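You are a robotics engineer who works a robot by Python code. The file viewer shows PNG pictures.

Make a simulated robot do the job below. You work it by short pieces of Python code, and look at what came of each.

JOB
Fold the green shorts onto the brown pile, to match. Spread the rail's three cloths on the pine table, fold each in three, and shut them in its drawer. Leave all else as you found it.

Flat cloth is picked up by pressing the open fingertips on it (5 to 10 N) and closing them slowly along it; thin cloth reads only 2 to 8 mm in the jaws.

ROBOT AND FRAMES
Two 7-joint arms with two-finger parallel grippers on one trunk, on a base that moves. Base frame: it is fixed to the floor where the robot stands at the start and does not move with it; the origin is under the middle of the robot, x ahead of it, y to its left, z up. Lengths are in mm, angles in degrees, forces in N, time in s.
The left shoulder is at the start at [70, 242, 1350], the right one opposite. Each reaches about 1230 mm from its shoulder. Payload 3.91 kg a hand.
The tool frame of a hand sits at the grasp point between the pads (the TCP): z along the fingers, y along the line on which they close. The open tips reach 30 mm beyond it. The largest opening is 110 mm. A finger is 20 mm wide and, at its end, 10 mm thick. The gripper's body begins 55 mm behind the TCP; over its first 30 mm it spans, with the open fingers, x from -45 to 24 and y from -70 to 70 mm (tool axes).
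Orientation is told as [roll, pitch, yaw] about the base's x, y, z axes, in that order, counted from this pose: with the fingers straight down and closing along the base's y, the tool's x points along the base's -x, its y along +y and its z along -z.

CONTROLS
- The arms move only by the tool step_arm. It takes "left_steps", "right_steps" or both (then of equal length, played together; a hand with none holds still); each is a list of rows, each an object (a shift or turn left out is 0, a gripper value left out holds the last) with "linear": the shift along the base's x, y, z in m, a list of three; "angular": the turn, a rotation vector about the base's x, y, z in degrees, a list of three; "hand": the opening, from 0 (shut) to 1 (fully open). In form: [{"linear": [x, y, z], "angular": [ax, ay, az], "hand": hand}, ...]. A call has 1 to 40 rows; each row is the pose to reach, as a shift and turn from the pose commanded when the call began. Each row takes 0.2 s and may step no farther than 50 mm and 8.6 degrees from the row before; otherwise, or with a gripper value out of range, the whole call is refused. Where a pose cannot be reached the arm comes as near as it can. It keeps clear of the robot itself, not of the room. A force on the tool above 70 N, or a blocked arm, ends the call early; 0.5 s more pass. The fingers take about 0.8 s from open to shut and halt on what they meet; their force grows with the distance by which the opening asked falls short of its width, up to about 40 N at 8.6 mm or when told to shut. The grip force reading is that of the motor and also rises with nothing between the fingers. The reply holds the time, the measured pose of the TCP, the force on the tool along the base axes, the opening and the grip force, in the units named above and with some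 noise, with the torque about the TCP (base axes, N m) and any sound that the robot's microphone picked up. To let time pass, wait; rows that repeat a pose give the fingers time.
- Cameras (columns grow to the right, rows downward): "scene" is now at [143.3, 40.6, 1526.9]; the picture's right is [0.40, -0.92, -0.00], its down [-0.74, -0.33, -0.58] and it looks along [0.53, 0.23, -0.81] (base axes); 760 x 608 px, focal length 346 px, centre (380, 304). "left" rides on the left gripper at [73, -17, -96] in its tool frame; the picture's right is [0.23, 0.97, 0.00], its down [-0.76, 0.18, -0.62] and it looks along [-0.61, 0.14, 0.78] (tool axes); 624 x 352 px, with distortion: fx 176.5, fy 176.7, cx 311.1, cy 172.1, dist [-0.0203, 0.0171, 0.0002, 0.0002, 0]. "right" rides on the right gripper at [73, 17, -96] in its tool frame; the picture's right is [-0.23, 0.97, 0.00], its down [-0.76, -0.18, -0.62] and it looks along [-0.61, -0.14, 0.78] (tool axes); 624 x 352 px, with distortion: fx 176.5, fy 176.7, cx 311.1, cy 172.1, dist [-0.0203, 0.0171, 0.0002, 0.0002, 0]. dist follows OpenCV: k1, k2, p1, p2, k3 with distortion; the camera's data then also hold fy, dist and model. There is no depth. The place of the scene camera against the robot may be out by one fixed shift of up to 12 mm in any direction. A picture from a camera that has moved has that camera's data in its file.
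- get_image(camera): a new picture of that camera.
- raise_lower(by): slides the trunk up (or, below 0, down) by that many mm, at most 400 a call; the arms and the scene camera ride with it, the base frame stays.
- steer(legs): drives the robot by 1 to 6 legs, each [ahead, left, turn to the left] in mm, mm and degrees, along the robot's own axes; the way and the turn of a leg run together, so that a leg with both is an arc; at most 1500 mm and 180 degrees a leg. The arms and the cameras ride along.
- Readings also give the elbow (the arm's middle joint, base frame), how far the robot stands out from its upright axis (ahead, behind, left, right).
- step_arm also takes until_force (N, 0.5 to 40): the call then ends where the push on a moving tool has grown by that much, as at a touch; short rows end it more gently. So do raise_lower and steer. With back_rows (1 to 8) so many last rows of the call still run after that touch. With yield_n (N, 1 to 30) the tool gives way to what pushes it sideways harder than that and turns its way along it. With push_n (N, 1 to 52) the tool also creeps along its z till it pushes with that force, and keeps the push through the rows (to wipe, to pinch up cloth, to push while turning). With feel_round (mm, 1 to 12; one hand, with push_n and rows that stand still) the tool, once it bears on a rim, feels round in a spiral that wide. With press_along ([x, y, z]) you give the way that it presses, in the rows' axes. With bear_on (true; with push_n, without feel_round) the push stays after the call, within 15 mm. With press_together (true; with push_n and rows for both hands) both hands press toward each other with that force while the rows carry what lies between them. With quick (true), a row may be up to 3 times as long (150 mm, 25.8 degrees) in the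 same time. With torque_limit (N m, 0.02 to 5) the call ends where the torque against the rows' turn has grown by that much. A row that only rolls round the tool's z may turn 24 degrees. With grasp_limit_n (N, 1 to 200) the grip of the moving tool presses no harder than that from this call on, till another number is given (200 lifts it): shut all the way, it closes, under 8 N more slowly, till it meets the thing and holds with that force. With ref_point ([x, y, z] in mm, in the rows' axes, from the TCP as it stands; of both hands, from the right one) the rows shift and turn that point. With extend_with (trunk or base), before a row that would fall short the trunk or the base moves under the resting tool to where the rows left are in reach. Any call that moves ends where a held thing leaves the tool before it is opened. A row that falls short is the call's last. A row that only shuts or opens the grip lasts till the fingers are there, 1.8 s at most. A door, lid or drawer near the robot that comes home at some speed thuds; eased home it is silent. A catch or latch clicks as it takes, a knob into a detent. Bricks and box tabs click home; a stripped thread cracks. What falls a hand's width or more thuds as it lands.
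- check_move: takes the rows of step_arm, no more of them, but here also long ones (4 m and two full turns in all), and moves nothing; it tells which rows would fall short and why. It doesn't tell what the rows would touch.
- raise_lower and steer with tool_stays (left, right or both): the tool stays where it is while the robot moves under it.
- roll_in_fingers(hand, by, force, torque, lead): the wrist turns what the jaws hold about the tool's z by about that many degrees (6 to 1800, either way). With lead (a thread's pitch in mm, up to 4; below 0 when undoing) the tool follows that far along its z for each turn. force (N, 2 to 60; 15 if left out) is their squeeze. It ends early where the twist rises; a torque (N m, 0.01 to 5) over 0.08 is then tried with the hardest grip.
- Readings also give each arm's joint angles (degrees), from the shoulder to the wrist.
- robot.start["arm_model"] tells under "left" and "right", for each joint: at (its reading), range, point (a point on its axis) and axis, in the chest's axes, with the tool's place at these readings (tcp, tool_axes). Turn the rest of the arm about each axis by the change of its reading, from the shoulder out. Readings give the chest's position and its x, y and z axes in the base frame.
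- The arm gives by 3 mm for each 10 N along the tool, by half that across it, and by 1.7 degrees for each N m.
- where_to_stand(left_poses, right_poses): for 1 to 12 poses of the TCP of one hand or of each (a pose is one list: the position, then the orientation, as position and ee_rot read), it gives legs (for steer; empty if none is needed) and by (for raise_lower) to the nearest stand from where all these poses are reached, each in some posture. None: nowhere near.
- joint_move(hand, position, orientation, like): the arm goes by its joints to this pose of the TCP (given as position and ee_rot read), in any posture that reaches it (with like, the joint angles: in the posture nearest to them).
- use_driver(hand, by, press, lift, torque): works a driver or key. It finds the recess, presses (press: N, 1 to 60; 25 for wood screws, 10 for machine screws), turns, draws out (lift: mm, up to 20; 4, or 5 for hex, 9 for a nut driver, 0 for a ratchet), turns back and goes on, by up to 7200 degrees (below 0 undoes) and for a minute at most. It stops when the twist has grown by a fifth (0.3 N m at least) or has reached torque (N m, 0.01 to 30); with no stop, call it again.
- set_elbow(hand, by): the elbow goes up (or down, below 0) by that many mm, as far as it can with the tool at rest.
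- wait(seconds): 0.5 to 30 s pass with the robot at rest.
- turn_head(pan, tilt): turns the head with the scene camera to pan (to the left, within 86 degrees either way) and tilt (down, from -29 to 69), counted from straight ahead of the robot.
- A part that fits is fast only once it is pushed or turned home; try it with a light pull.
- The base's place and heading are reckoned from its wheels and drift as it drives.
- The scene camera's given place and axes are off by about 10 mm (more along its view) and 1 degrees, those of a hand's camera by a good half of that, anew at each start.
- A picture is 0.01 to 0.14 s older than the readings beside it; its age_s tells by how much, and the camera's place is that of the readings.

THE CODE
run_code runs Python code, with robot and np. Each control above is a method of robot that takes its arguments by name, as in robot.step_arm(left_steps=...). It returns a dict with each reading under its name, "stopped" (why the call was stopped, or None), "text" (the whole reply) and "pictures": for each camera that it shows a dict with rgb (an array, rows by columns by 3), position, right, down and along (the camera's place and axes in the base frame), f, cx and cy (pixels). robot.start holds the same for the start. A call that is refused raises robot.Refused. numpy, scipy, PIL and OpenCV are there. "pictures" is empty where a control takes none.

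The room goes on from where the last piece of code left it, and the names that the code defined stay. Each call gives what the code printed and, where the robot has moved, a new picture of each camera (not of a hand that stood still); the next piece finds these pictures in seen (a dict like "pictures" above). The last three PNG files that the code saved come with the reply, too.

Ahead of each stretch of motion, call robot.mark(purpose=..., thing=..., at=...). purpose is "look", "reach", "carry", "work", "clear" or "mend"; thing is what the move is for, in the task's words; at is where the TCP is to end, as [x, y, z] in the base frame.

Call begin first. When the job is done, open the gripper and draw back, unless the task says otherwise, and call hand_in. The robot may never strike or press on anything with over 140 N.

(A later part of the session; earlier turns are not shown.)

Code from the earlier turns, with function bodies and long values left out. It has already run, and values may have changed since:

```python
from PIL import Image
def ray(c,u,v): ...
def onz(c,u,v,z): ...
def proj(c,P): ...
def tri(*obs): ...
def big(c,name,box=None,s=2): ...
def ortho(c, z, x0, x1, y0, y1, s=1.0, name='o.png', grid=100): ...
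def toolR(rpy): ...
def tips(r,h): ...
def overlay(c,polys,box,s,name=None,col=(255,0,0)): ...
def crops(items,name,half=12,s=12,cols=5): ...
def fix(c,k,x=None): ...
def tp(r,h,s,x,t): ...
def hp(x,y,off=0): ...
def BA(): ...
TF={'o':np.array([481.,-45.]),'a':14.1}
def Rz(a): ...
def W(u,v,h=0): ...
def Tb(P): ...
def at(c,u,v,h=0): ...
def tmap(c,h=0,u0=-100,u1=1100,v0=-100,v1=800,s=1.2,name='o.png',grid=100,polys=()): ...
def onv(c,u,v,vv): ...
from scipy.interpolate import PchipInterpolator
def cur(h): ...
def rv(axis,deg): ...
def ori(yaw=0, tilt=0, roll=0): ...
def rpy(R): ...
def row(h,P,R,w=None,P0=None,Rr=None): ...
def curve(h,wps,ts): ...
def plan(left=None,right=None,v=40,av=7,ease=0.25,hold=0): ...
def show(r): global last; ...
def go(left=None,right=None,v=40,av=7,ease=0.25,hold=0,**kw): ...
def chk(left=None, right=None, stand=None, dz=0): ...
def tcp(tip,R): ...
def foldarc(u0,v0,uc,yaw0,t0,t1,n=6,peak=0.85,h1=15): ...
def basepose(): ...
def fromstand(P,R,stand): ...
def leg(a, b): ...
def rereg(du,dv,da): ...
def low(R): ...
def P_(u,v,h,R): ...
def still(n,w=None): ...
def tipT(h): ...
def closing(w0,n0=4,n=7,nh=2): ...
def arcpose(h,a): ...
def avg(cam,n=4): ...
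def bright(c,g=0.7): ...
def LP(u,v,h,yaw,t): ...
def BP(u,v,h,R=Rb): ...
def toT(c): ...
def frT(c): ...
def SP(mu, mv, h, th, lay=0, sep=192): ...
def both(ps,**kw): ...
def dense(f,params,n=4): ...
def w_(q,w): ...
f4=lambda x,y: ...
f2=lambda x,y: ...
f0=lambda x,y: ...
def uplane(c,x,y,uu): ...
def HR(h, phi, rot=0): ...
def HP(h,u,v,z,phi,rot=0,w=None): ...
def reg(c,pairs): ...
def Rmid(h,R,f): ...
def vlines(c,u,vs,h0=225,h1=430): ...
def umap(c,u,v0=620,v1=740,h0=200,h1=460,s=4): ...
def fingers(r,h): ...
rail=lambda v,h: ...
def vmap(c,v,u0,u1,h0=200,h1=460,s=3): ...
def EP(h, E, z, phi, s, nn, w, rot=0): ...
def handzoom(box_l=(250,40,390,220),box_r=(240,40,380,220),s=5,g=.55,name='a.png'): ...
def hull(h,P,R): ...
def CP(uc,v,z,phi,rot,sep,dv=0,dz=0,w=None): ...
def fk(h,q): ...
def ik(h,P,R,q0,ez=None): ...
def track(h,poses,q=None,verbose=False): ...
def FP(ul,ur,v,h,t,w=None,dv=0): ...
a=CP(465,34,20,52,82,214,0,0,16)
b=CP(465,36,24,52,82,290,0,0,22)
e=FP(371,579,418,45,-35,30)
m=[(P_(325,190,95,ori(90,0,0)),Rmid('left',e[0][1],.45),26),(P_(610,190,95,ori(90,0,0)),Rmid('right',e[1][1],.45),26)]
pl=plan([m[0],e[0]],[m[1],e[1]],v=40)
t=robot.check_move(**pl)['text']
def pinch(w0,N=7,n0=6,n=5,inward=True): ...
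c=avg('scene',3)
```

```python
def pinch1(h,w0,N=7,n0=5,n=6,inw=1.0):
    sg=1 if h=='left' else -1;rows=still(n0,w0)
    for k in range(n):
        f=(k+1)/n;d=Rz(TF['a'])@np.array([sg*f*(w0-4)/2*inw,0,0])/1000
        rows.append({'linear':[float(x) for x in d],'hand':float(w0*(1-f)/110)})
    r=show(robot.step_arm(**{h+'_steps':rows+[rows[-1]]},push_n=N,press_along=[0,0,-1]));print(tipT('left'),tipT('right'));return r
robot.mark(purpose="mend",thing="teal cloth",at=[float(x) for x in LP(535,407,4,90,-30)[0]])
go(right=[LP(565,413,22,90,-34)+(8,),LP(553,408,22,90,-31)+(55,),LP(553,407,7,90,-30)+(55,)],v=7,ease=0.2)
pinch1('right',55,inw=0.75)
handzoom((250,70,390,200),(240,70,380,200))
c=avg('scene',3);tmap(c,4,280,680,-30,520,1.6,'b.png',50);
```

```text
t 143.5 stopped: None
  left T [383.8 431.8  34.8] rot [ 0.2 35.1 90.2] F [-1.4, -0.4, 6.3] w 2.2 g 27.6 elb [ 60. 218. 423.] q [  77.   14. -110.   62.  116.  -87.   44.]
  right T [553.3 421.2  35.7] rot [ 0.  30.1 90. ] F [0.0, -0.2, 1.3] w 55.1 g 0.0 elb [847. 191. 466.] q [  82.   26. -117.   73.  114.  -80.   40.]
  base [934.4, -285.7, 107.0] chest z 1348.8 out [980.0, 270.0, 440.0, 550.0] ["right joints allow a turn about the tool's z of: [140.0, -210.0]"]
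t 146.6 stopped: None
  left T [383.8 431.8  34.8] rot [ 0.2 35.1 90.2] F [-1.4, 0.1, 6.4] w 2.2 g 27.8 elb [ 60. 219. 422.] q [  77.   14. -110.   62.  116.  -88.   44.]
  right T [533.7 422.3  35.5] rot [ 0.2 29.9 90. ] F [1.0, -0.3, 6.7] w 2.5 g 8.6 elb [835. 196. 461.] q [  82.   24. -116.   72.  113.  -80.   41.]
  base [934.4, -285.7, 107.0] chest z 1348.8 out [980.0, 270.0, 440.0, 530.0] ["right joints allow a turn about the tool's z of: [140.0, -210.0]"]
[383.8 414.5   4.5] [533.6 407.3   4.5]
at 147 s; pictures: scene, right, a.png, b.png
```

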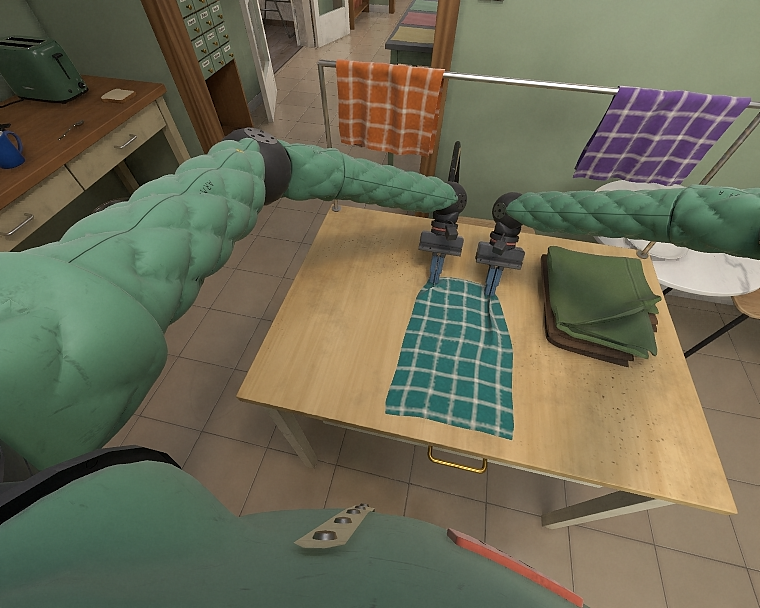

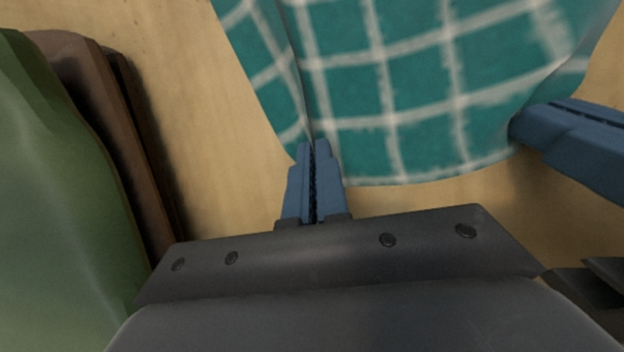

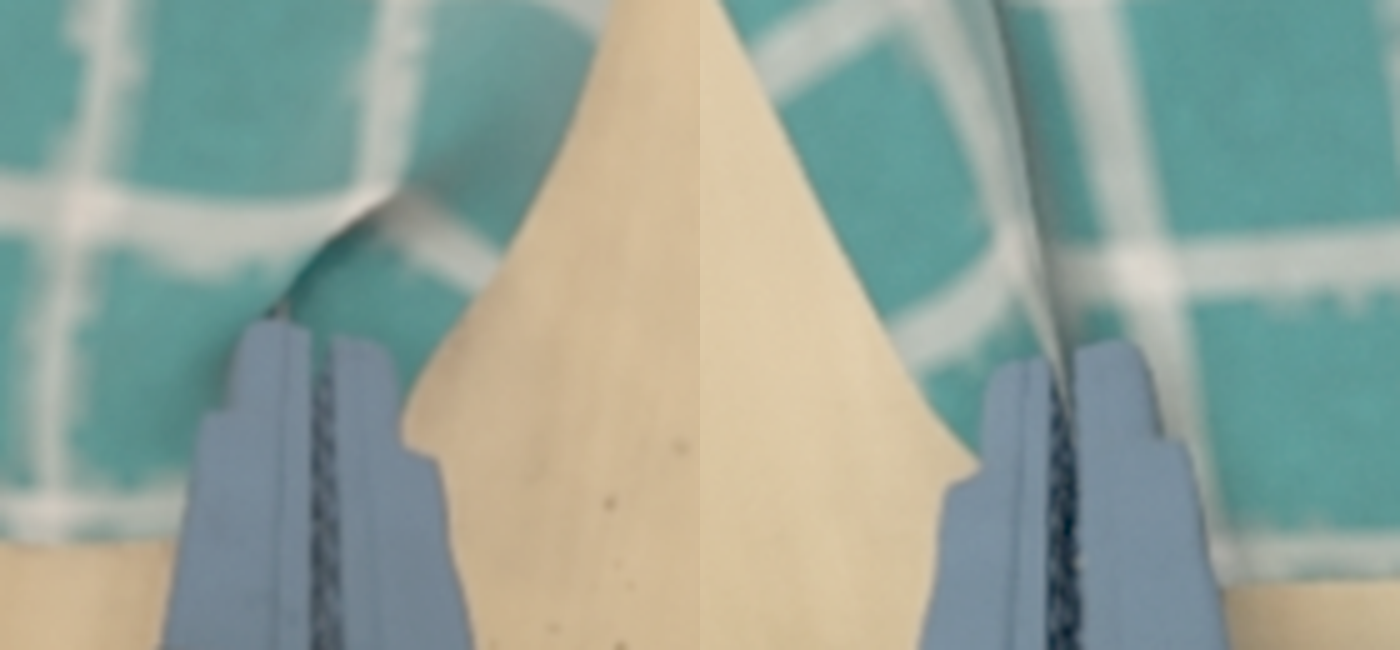

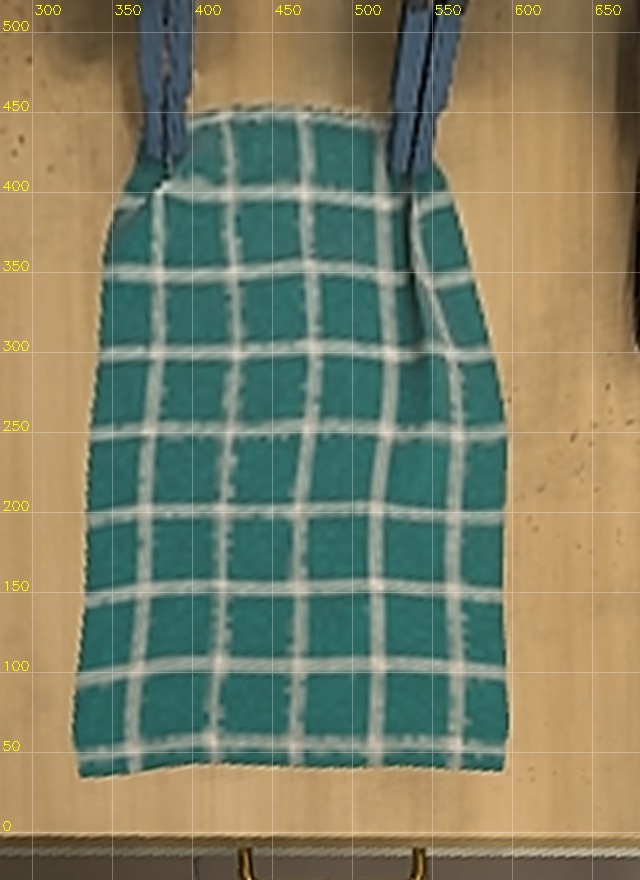

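```python
robot.mark(purpose="work",thing="teal cloth",at=[float(x) for x in FP(382,536,220,16,45)[1][0]])
prm=[(384,534,411,4,-33,3.5),(383,535,385,42,-20,3),(381,536,322,86,4,3),(380,537,262,54,28,3),(380,537,219,16,45,3)]
def FQ(ul,ur,v,h,t,dv=0): return FP(ul,ur,v,h,t,None,dv)
def dense2(f,params,idx,n=2):
    params=np.array(params,float);d=np.r_[0,np.cumsum(np.linalg.norm(np.diff(params[:,idx],axis=0),axis=1)+1e-3)]
    g=PchipInterpolator(d,params);ts=np.concatenate([np.linspace(d[i],d[i+1],n+1)[1:] for i in range(len(d)-1)])
    return [f(*g(t)) for t in ts]
both(dense2(FQ,prm,[2,3]),v=22,av=6,ease=0.3)
handzoom((200,40,420,220),(200,40,420,220),3)
c=avg('scene',3);tmap(c,8,280,680,-30,420,1.8,'b.png',50);
```

```text
t 151.0 stopped: None
  left T [380.5 200.7  42.6] rot [  0.3 -44.9  89.5] F [1.3, 0.5, 2.6] w 1.8 g 27.9 elb [-37. 192. 426.] q [  78.   24. -127.  123.   13.  -85.  124.]
  right T [537.4 193.2  42.7] rot [  0.2 -44.6  89.7] F [-0.5, 0.7, -0.3] w 2.5 g 8.3 elb [981.  94. 409.] q [  73.   42. -124.  128.    4.  -79.  114.]
  base [934.4, -285.8, 107.0] chest z 1349.5 out [660.0, 270.0, 530.0, 680.0] ["left joints allow a turn about the tool's z of: [320.0, -150.0]", "right joints allow a turn about the tool's z of: [160.0, -310.0]"]
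at 151 s; pictures: scene, right, left, a.png, b.png
```

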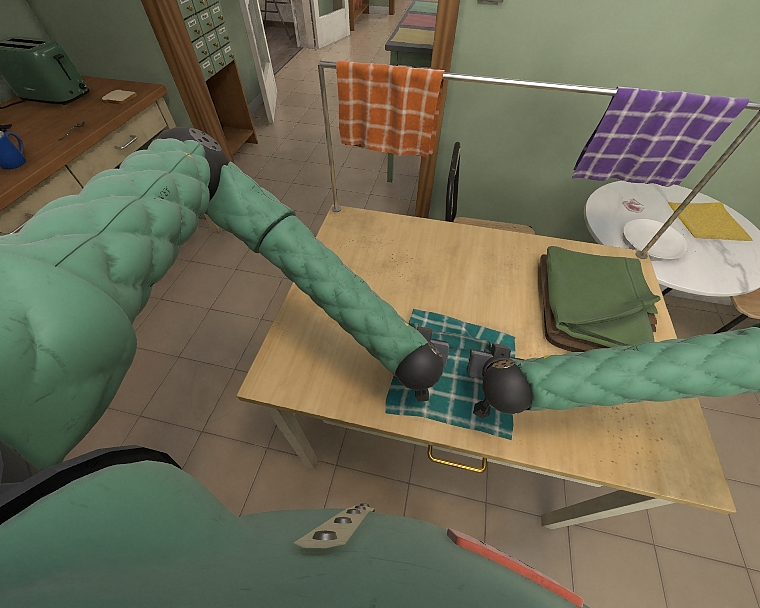

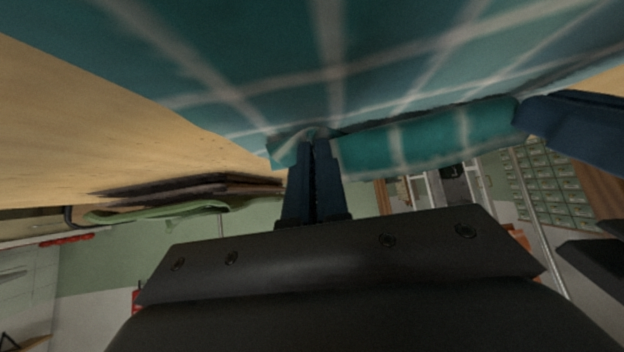

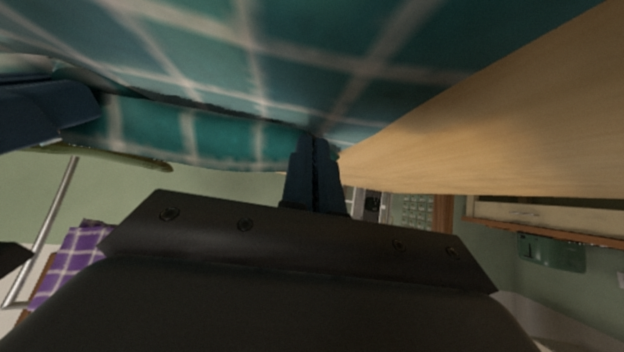

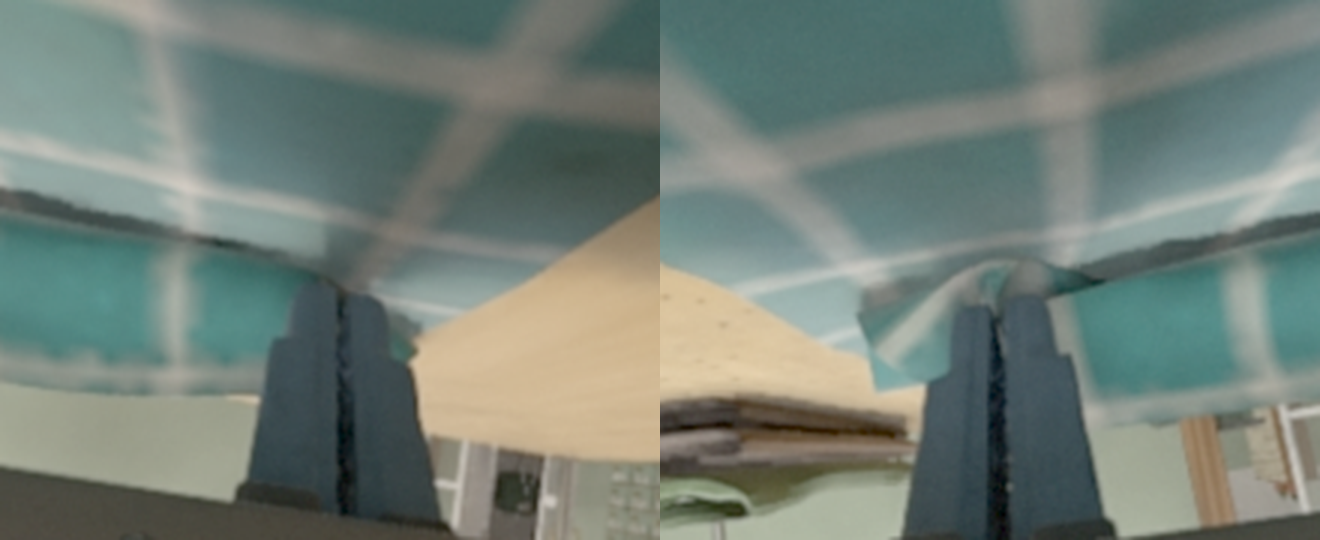

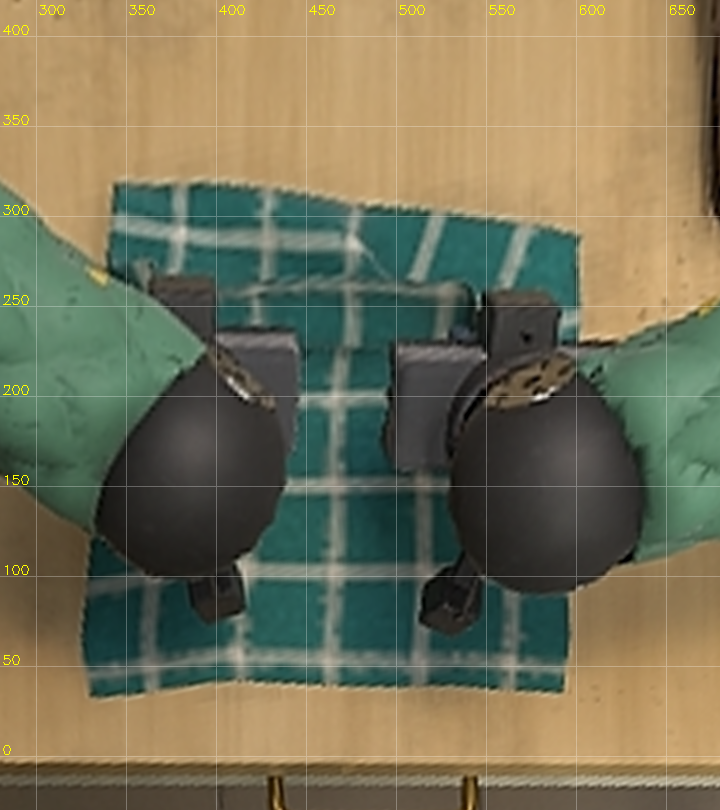

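```python
robot.mark(purpose="mend",thing="teal cloth",at=[float(x) for x in FP(384,534,430,6,-30)[1][0]])
prm=[(380,537,219,16,45,3),(381,536,295,92,15,3),(383,535,380,82,-14,3),(384,534,432,7,-32,3.5)]
both(dense2(FQ,prm,[2,3]),v=26,av=7,ease=0.3)
def unpinch(wl,wr,N=3,n0=3,n=5,k=1.0):
    kw={}
    for h,sg,w in(('left',-1,wl),('right',1,wr)):
        rows=still(n0)
        for i in range(n):
            f=(i+1)/n;d=Rz(TF['a'])@np.array([sg*f*(w-3)/2*k,0,0])/1000
            rows.append({'linear':[float(x) for x in d],'hand':float((3+(w-3)*f)/110)})
        kw[h+'_steps']=rows
    return show(robot.step_arm(**kw,push_n=N,press_along=[0,0,-1]))
unpinch(32,54,N=4)
c=avg('scene',3);tmap(c,4,280,680,-30,520,1.6,'b.png',50);
```

```text
t 154.6 stopped: None
  left T [383.7 451.4  37.1] rot [ 0.  32.3 89.9] F [-0.1, -0.1, -0.3] w 1.8 g 27.1 elb [ 61. 218. 420.] q [  77.   14. -108.   61.  112.  -87.   44.]
  right T [533.7 445.4  36.9] rot [ 0.  31.7 90.2] F [-0.1, -0.7, 1.4] w 2.5 g 8.7 elb [825. 193. 437.] q [  78.   23. -110.   67.  111.  -86.   40.]
  base [934.4, -285.7, 107.0] chest z 1349.2 out [990.0, 270.0, 440.0, 520.0] ["left joints allow a turn about the tool's z of: [210.0, -140.0]", "right joints allow a turn about the tool's z of: [140.0, -210.0]"]
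t 156.8 stopped: None
  left T [370.1 451.7  35.3] rot [ 0.  32.1 89.8] F [1.3, 0.6, 3.6] w 31.7 g 0.0 elb [ 52. 216. 419.] q [  77.   15. -108.   61.  112.  -87.   43.]
  right T [559.8 445.1  35.3] rot [ 0.1 31.8 90.3] F [-0.5, -0.6, 3.3] w 54.4 g 0.0 elb [841. 187. 435.] q [  78.   25. -110.   67.  110.  -87.   38.]
  base [934.4, -285.7, 107.0] chest z 1349.2 out [990.0, 270.0, 450.0, 540.0] ["left joints allow a turn about the tool's z of: [210.0, -140.0]", "right joints allow a turn about the tool's z of: [140.0, -210.0]"]
at 157 s; pictures: scene, right, left, b.png
```

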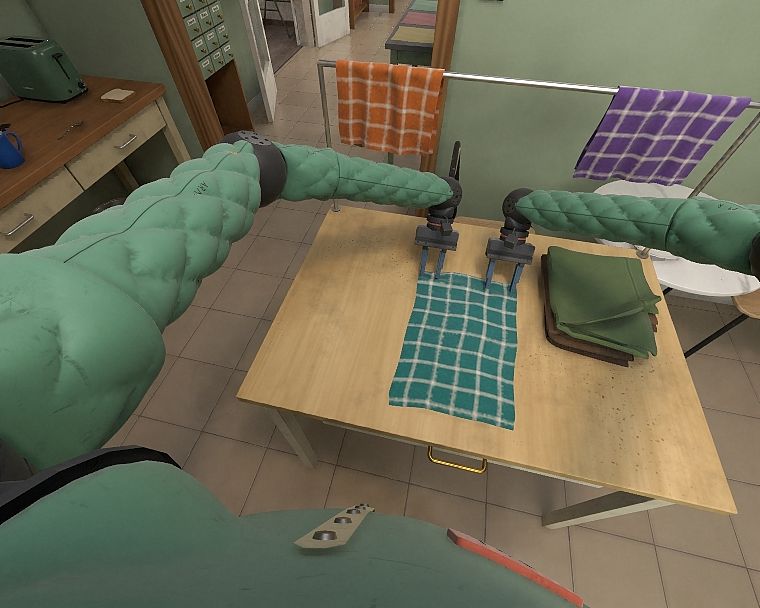

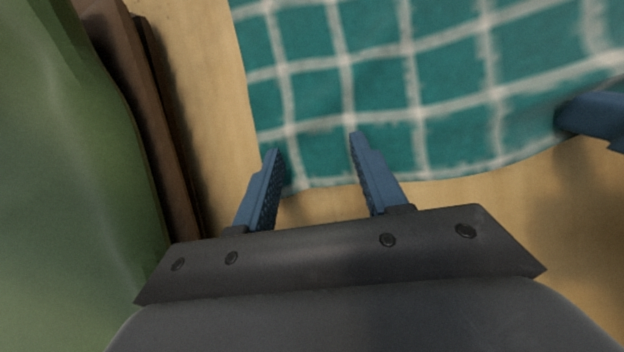

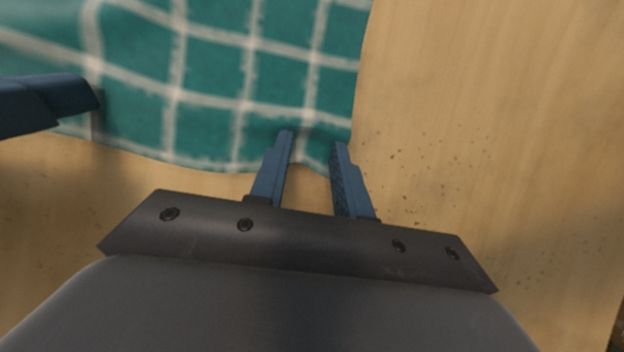

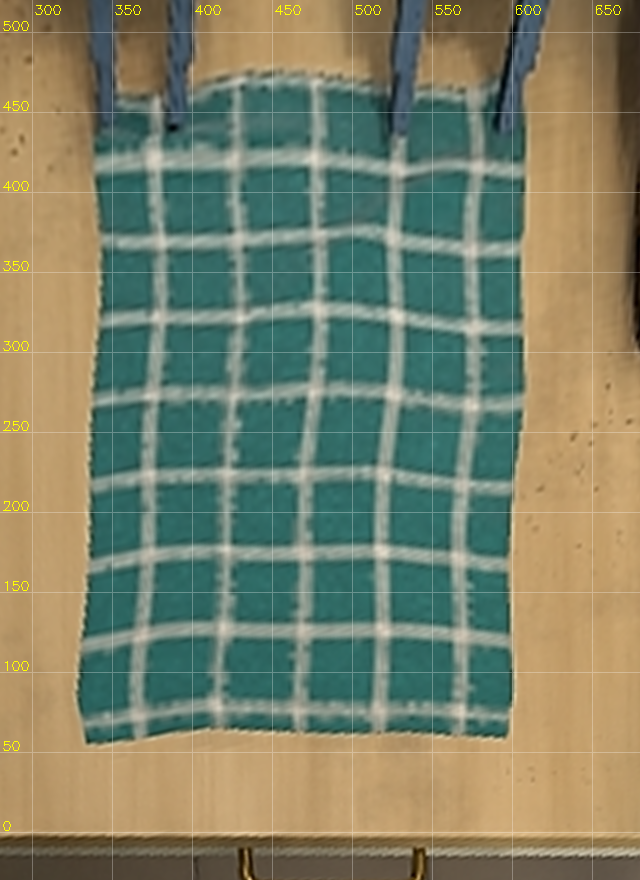

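```python
def XP(uc,v,h,lay,sep,dv=0,w=None):
    Q=Rz(TF['a'])@rv([1,0,0],lay)@Rz(-TF['a']);Rl,Rr=Q@ori(0,0),Q@ori(180,0)
    return (tcp(W(uc-sep/2,v+dv,h),Rl),Rl,w),(tcp(W(uc+sep/2,v-dv,h),Rr),Rr,w)
def foldpath(u0,v0,u1,sep):
    um=lambda f:u0+(u1-u0)*f
    a=[(u0,v0,5,0,sep),(um(.1),v0-30,150,-5,sep),(um(.6),0.3*v0,274,-15,sep),(um(.95),-28,274,-24,sep),(u1,-52,242,-26,sep),(u1,-22,225,-26,sep),(u1,20,220,-22,sep),(u1,124,116,-2,sep)]
    b=[a[-1],(u1,102,99,8,sep),(u1,45,52,32,sep),(u1,-4,16,50,sep)]
    return dense2(XP,a,[0,1,2],2),dense2(XP,b,[0,1,2],2)
hv=XP(467,188,8,0,204,0,54)
m=[(P_(365,330,85,ori(45,0)),ori(45,0),54),(P_(575,330,85,ori(135,0)),ori(135,0),54)]
up0=[(cur('left')[0]+[0,0,25],None,36),(cur('right')[0]+[0,0,25],None,54)]
up0=[(q[0],cur(h)[1],q[2]) for q,h in zip(up0,('left','right'))]
h2=XP(467,195,40,0,204,0,54)
pa,pb=foldpath(467,188,467,204)
seq=[up0,m,h2,hv]+pa+pb
print(chk([q[0] for q in seq],[q[1] for q in seq]))
print(track('left',[q[0] for q in seq]),track('right',[q[1] for q in seq]))
```

```text
right hand would fall short: row 10, 11, 12, 13 (row 10: joint 4 at its end (1 is at the shoulder); short by 28.0 mm and 3.0 degrees; another posture of the arm reaches the last pose; with extend_with the robot looks for a place from which the rows are in reach)
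(array([  60.,   21., -133.,  136.,   -7., -113.,   37.]), np.float64(0.1)) (array([  58.,   44., -134.,  141.,  -23., -101.,   28.]), np.float64(17.9))
at 157 s; pictures: scene
```

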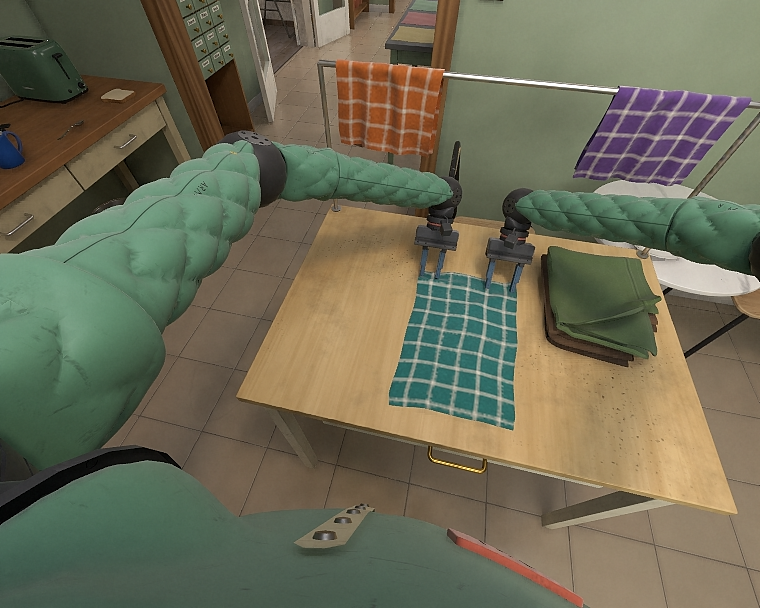

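```python
def foldpath(u0,v0,u1,sep,lean=-42,fin=46):
    um=lambda f:u0+(u1-u0)*f
    a=[(u0,v0,5,0,sep),(um(.1),v0-30,150,-10,sep),(um(.6),0.3*v0,272,lean*.7,sep),(um(.95),-22,272,lean*.97,sep),(u1,-42,244,lean,sep),(u1,-14,226,lean,sep),(u1,26,220,lean*.8,sep),(u1,124,116,-4,sep)]
    b=[a[-1],(u1,102,99,7,sep),(u1,45,52,29,sep),(u1,-4,16,fin,sep)]
    return dense2(XP,a,[0,1,2],2),dense2(XP,b,[0,1,2],2)
pa,pb=foldpath(467,188,467,204)
seq=[up0,m,h2,hv]+pa+pb
t=chk([q[0] for q in seq],[q[1] for q in seq]);print(t)
def pinchx(w0,N=8,n0=5,n=6):
    r=show(robot.step_arm(left_steps=closing(w0,n0,n,1),right_steps=closing(w0,n0,n,1),push_n=N,press_along=[0,0,-1]));print(tipT('left'),tipT('right'));return r
if t.startswith('every'):
    robot.mark(purpose="reach",thing="teal cloth",at=[float(x) for x in hv[1][0]])
    both([up0,m,h2,hv],v=32,av=7.5,ease=0.6)
    pinchx(54)
    handzoom((200,40,420,220),(200,40,420,220),3)
    c=avg('scene',3);tmap(c,4,280,680,-30,520,1.6,'b.png',50)
```

```text
every row is in reach
t 161.7 stopped: None
  left T [364.2 187.   37.1] rot [-0.2 -0.1  0.3] F [-0.1, 0.0, 0.1] w 52.6 g 0.0 elb [-74. 186. 477.] q [  83.   29. -122.  117.   67.  -62.    6.]
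  right T [568.4 187.5  36.6] rot [  -0.1   -0.5 -180.3] F [-0.5, 0.4, 0.0] w 54.4 g 0.0 elb [996.  99. 481.] q [  83.   44. -122.  120.   64.  -62.   -5.]
  base [934.4, -285.7, 107.0] chest z 1349.6 out [660.0, 270.0, 570.0, 690.0] ["left joints allow a turn about the tool's z of: [190.0, -210.0]", "right joints allow a turn about the tool's z of: [190.0, -170.0]"]
t 165.4 stopped: None
  left T [364.5 187.7  34.4] rot [-0.1  0.   0.4] F [2.3, 0.7, 6.9] w 2.2 g 28.1 elb [-73. 186. 474.] q [  83.   29. -122.  116.   66.  -62.    6.]
  right T [568.  187.9  34.7] rot [   0.2   -0.2 -180. ] F [-1.9, -0.7, 9.2] w 2.5 g 29.2 elb [995. 101. 479.] q [  82.   44. -122.  120.   64.  -62.   -6.]
  base [934.4, -285.8, 107.0] chest z 1349.6 out [660.0, 270.0, 570.0, 690.0] ["left joints allow a turn about the tool's z of: [190.0, -210.0]", "right joints allow a turn about the tool's z of: [190.0, -170.0]"]
[364.5 187.7   4.4] [567.9 187.8   4.7]
at 165 s; pictures: scene, right, left, a.png, b.png
```

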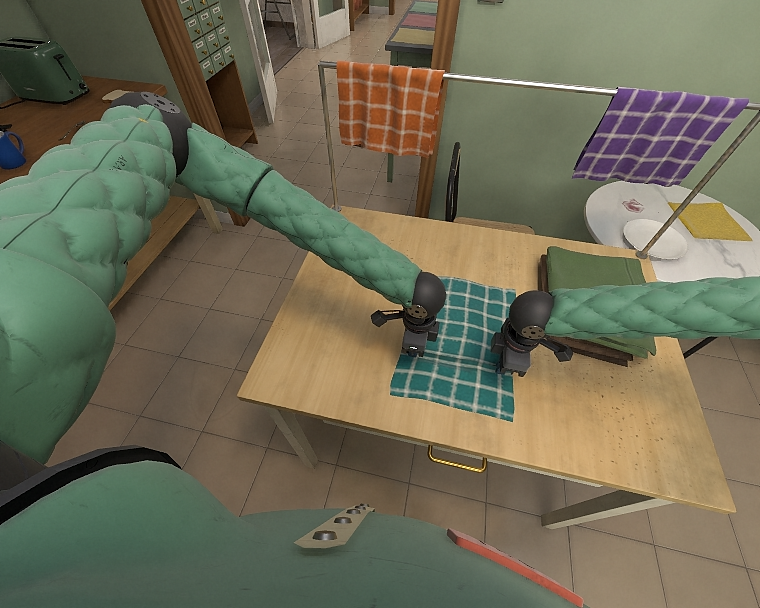

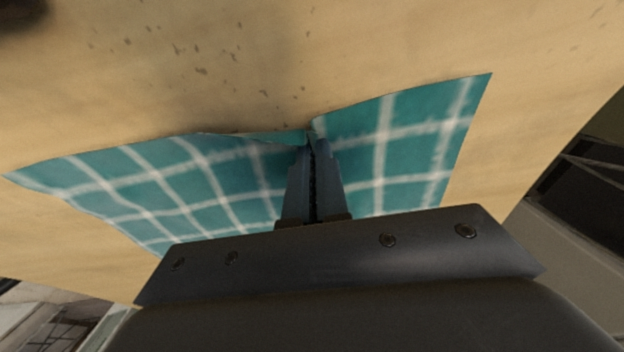

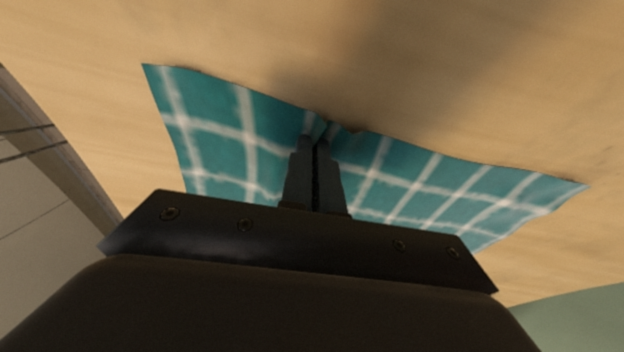

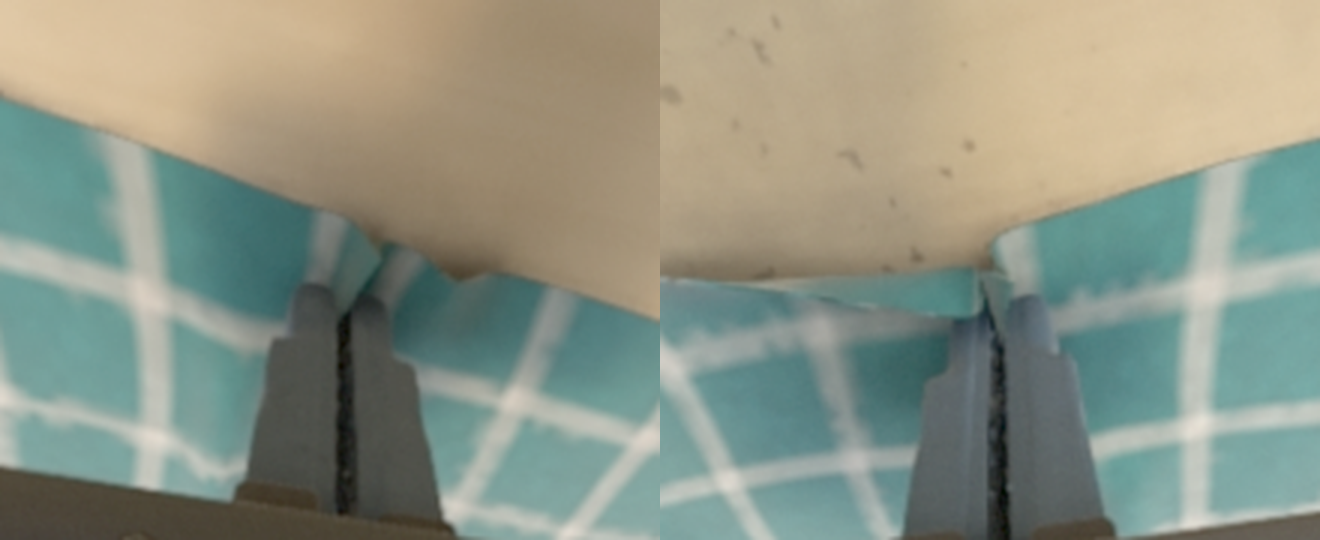

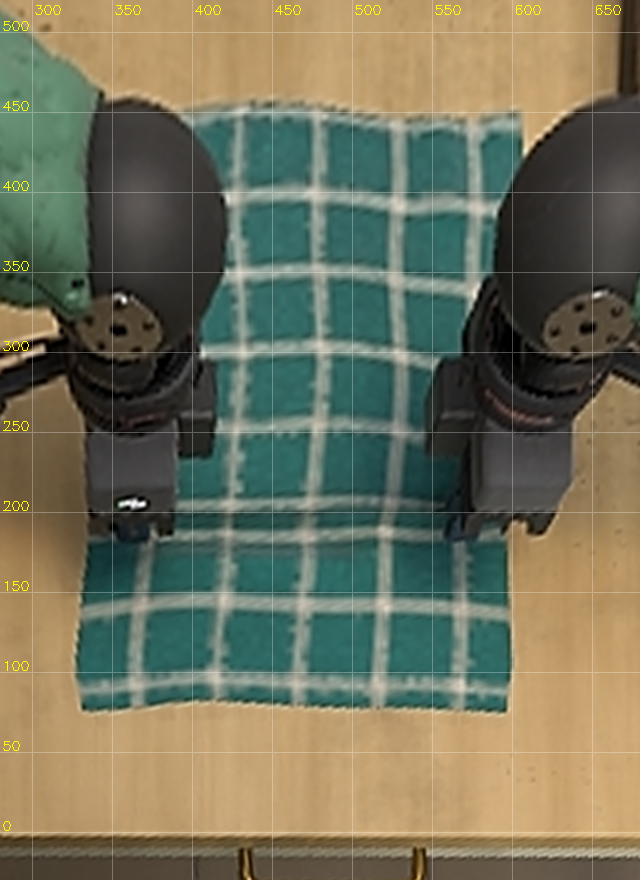

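```python
def foldpath(u0,v0,u1,sep,lean=-42,fin=46):
    um=lambda f:u0+(u1-u0)*f
    a=[(u0,v0,5,0,sep),(um(.1),v0-30,150,-10,sep),(um(.6),0.3*v0,274,lean*.7,sep),(um(.95),-22,274,lean*.97,sep),(u1,-42,246,lean,sep),(u1,-14,230,lean,sep),(u1,28,224,lean*.8,sep),(u1,124,123,-4,sep)]
    return dense2(XP,a,[0,1,2],2)
robot.mark(purpose="work",thing="teal cloth",at=[float(x) for x in XP(467,-4,16,46,204)[1][0]])
both(foldpath(466,188,467,203),v=28,av=7,ease=0.4)
handzoom((130,0,490,220),(130,0,490,220),2)
c=avg('scene',3);tmap(c,4,280,680,-80,320,2,'b.png',50);big(c,'c.png',(330,260,600,480),4)
```

```text
t 171.3 stopped: None
  left T [365.6 125.8 150.4] rot [-4.1 -0.2 -0.2] F [0.2, -0.2, 0.0] w 2.2 g 27.2 elb [-94. 182. 541.] q [  90.   31. -118.  128.   76.  -67.   10.]
  right T [569.4 126.  149.5] rot [   3.9    0.1 -180.3] F [-0.4, -0.2, 0.3] w 2.5 g 28.5 elb [1028.   76.  535.] q [  90.   49. -119.  133.   72.  -69.   -3.]
  base [934.4, -285.7, 107.0] chest z 1351.7 out [650.0, 270.0, 590.0, 720.0] ["left joints allow a turn about the tool's z of: [180.0, -170.0]", "right joints allow a turn about the tool's z of: [180.0, -170.0]"]
at 172 s; pictures: scene, right, left, a.png, b.png, c.png
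```

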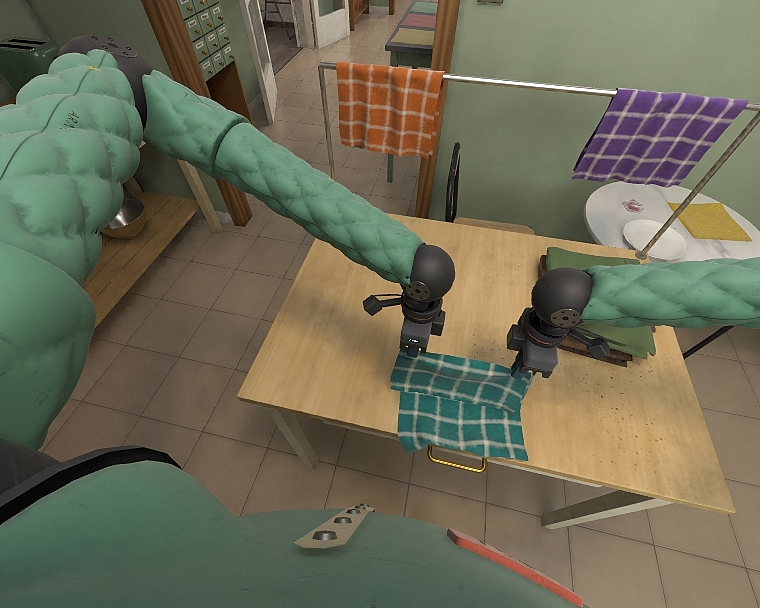

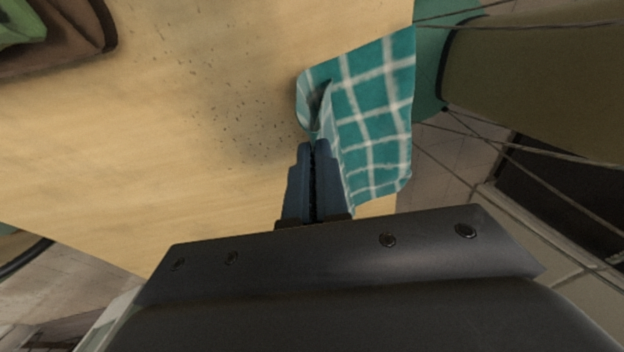

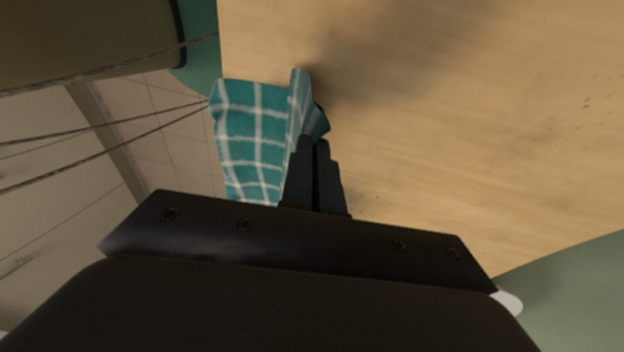

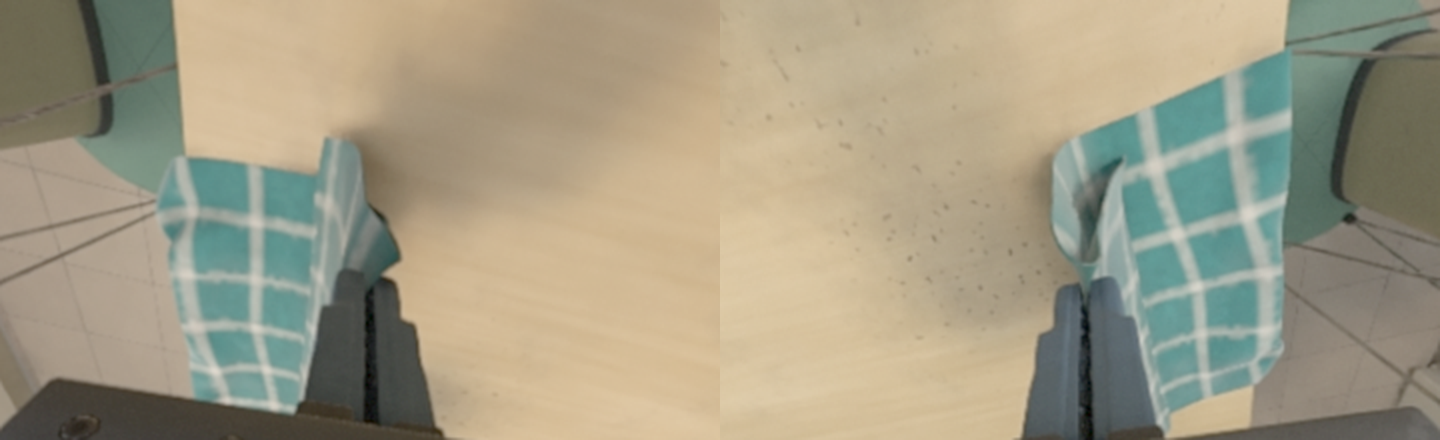

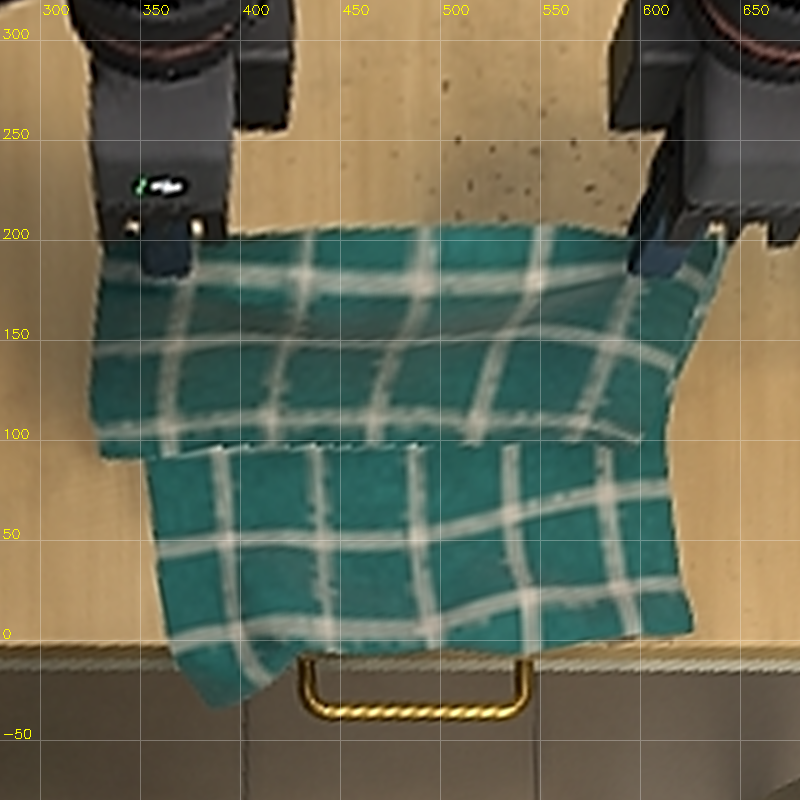

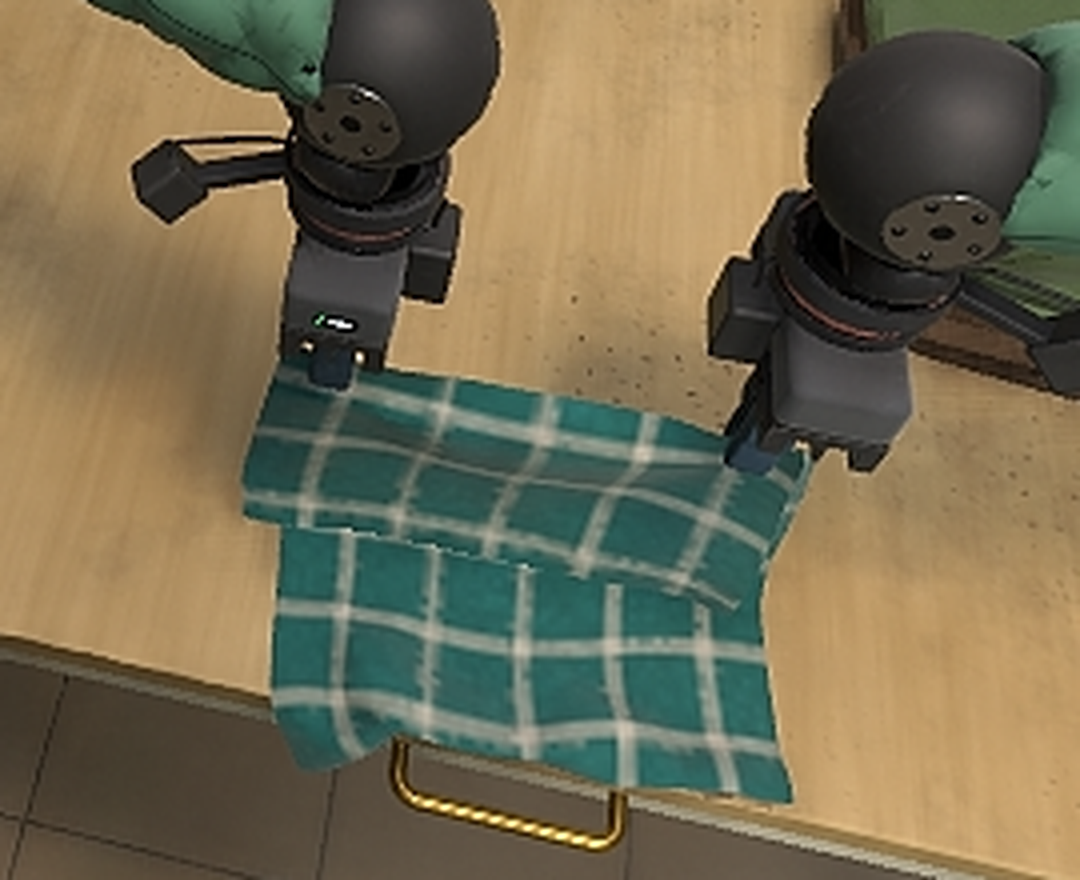

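```python
up=[(467,124,123,-4,203),(480,75,235,-16,203),(610,35,296,-26,203),(815,5,290,-30,203)]
dn=[up[-1],(815,25,256,-28,203),(815,125,222,-20,203),(815,228,123,-4,203),(815,205,102,7,203),(815,150,55,29,203),(815,102,16,46,203)]
p1,p2=dense2(XP,up,[0,1,2],2),dense2(XP,dn,[0,1,2],2)
t=chk([q[0] for q in p1+p2],[q[1] for q in p1+p2]);print(t)
if t.startswith('every'):
    robot.mark(purpose="mend",thing="teal cloth",at=[float(x) for x in p2[-1][1][0]])
    both(p1,v=32,ease=0.8)
    handzoom((130,0,490,220),(130,0,490,220),2)
    c=avg('scene',2);big(c,'c.png',(480,280,760,540),4)
```

```text
every row is in reach
t 176.2 stopped: None
  left T [713.7  20.2 315.3] rot [-29.8   0.2  -0.3] F [0.4, 0.1, -0.9] w 2.2 g 27.2 elb [232. 238. 571.] q [ 93.  -4. -99. 106. 119. -72.  12.]
  right T [917.1  19.9 315.9] rot [  30.    -0.3 -179.7] F [-0.3, -0.1, 0.6] w 2.5 g 28.4 elb [1182. -312.  536.] q [ 104.   94. -112.  132.  102. -108.  -51.]
  base [934.4, -285.8, 107.0] chest z 1348.2 out [700.0, 270.0, 310.0, 880.0] ["left joints allow a turn about the tool's z of: [190.0, -190.0]", "right joints allow a turn about the tool's z of: [220.0, -120.0]"]
at 177 s; pictures: scene, right, left, a.png, c.png
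```

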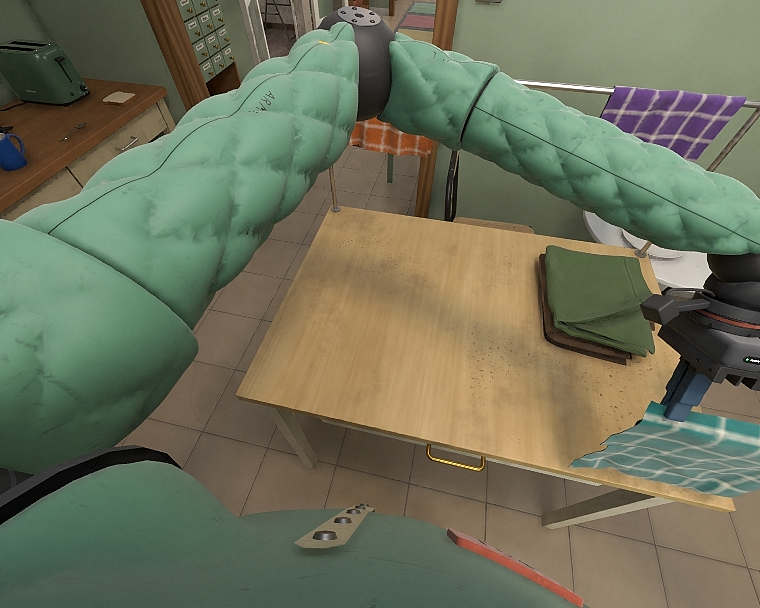

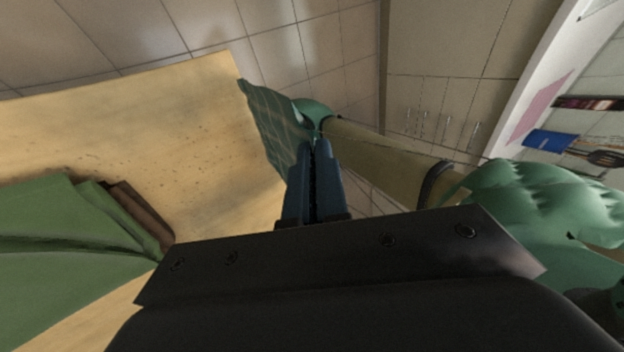

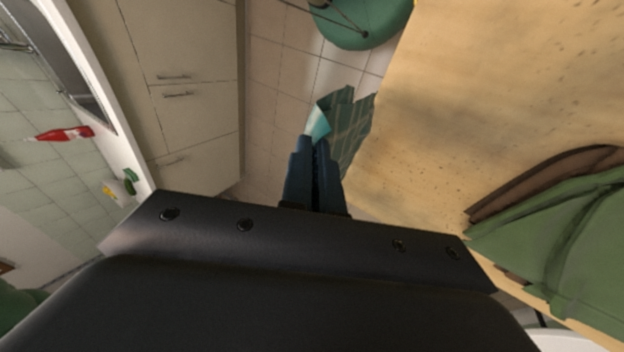

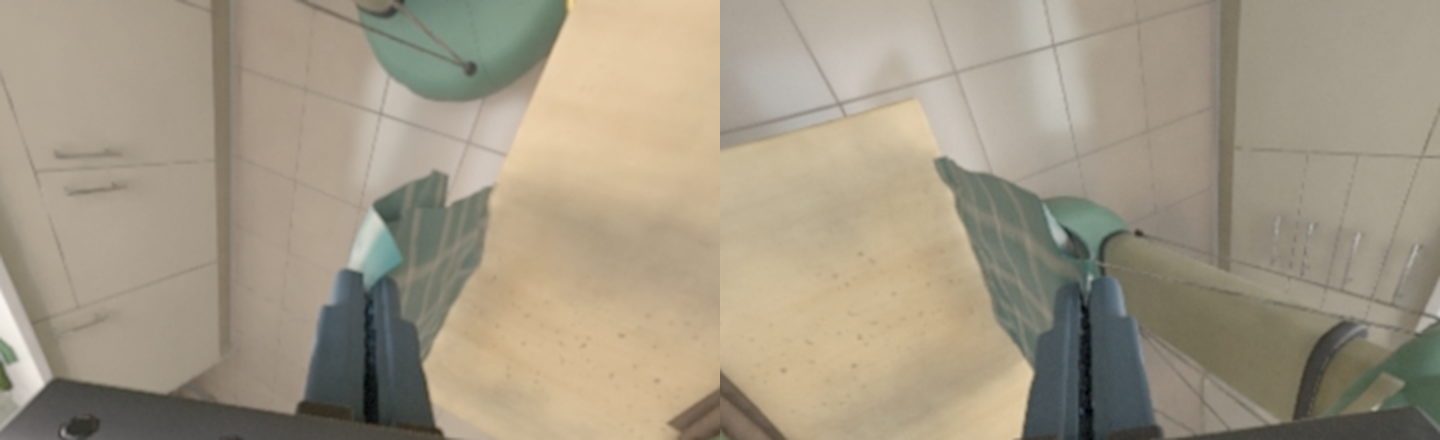

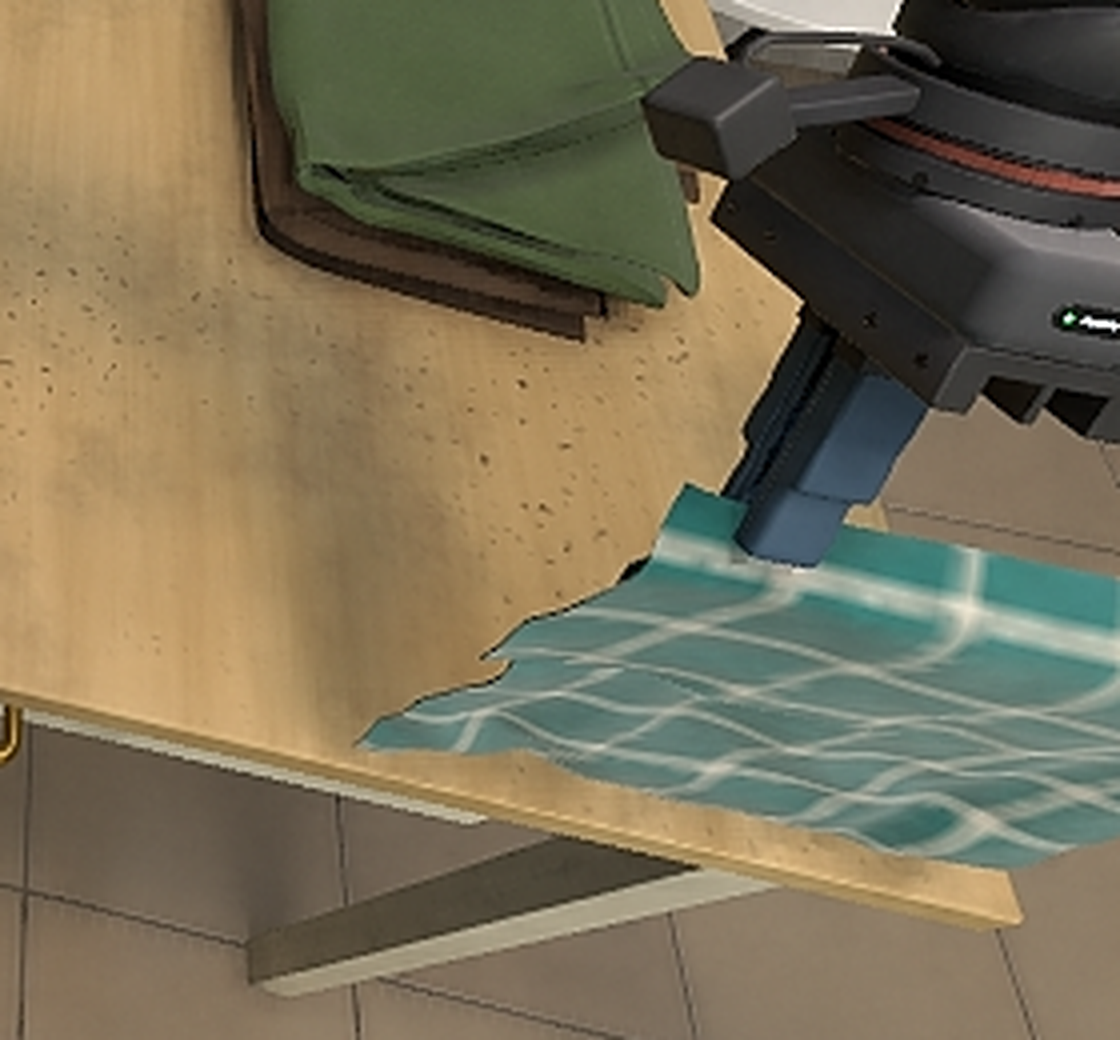

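```python
dn=[(815,5,290,-30,203),(815,45,252,-28,203),(815,130,222,-20,203),(815,226,126,-4,203)]
robot.mark(purpose="work",thing="teal cloth",at=[float(x) for x in XP(815,102,16,46,203)[1][0]])
both(dense2(XP,dn,[0,1,2],2),v=24,ease=0.4)
a=tmap(bright(avg('left')),4,640,840,0,300,2.2,None,50);b=tmap(bright(avg('right')),4,800,1000,0,300,2.2,None,50)
Image.fromarray(np.hstack([a,b])).save('a.png')
c=avg('scene',2);tmap(c,4,620,1020,-30,320,2.2,'b.png',50);
```

```text
t 180.6 stopped: None
  left T [713.2 227.9 156.4] rot [-4.1 -0.1 -0.1] F [0.1, -0.2, -0.2] w 2.2 g 27.5 elb [247. 236. 554.] q [  92.   -6. -114.   90.   96.  -65.    4.]
  right T [916.1 228.2 155.3] rot [   4.1    0.1 -180.3] F [-0.2, 0.2, 0.1] w 2.5 g 28.5 elb [1161. -152.  554.] q [  97.   77. -122.  114.   83.  -70.  -52.]
  base [934.4, -285.7, 107.0] chest z 1349.8 out [700.0, 270.0, 310.0, 860.0] ["left joints allow a turn about the tool's z of: [170.0, -170.0]", "right joints allow a turn about the tool's z of: [220.0, -110.0]"]
at 181 s; pictures: scene, right, left, a.png, b.png
```

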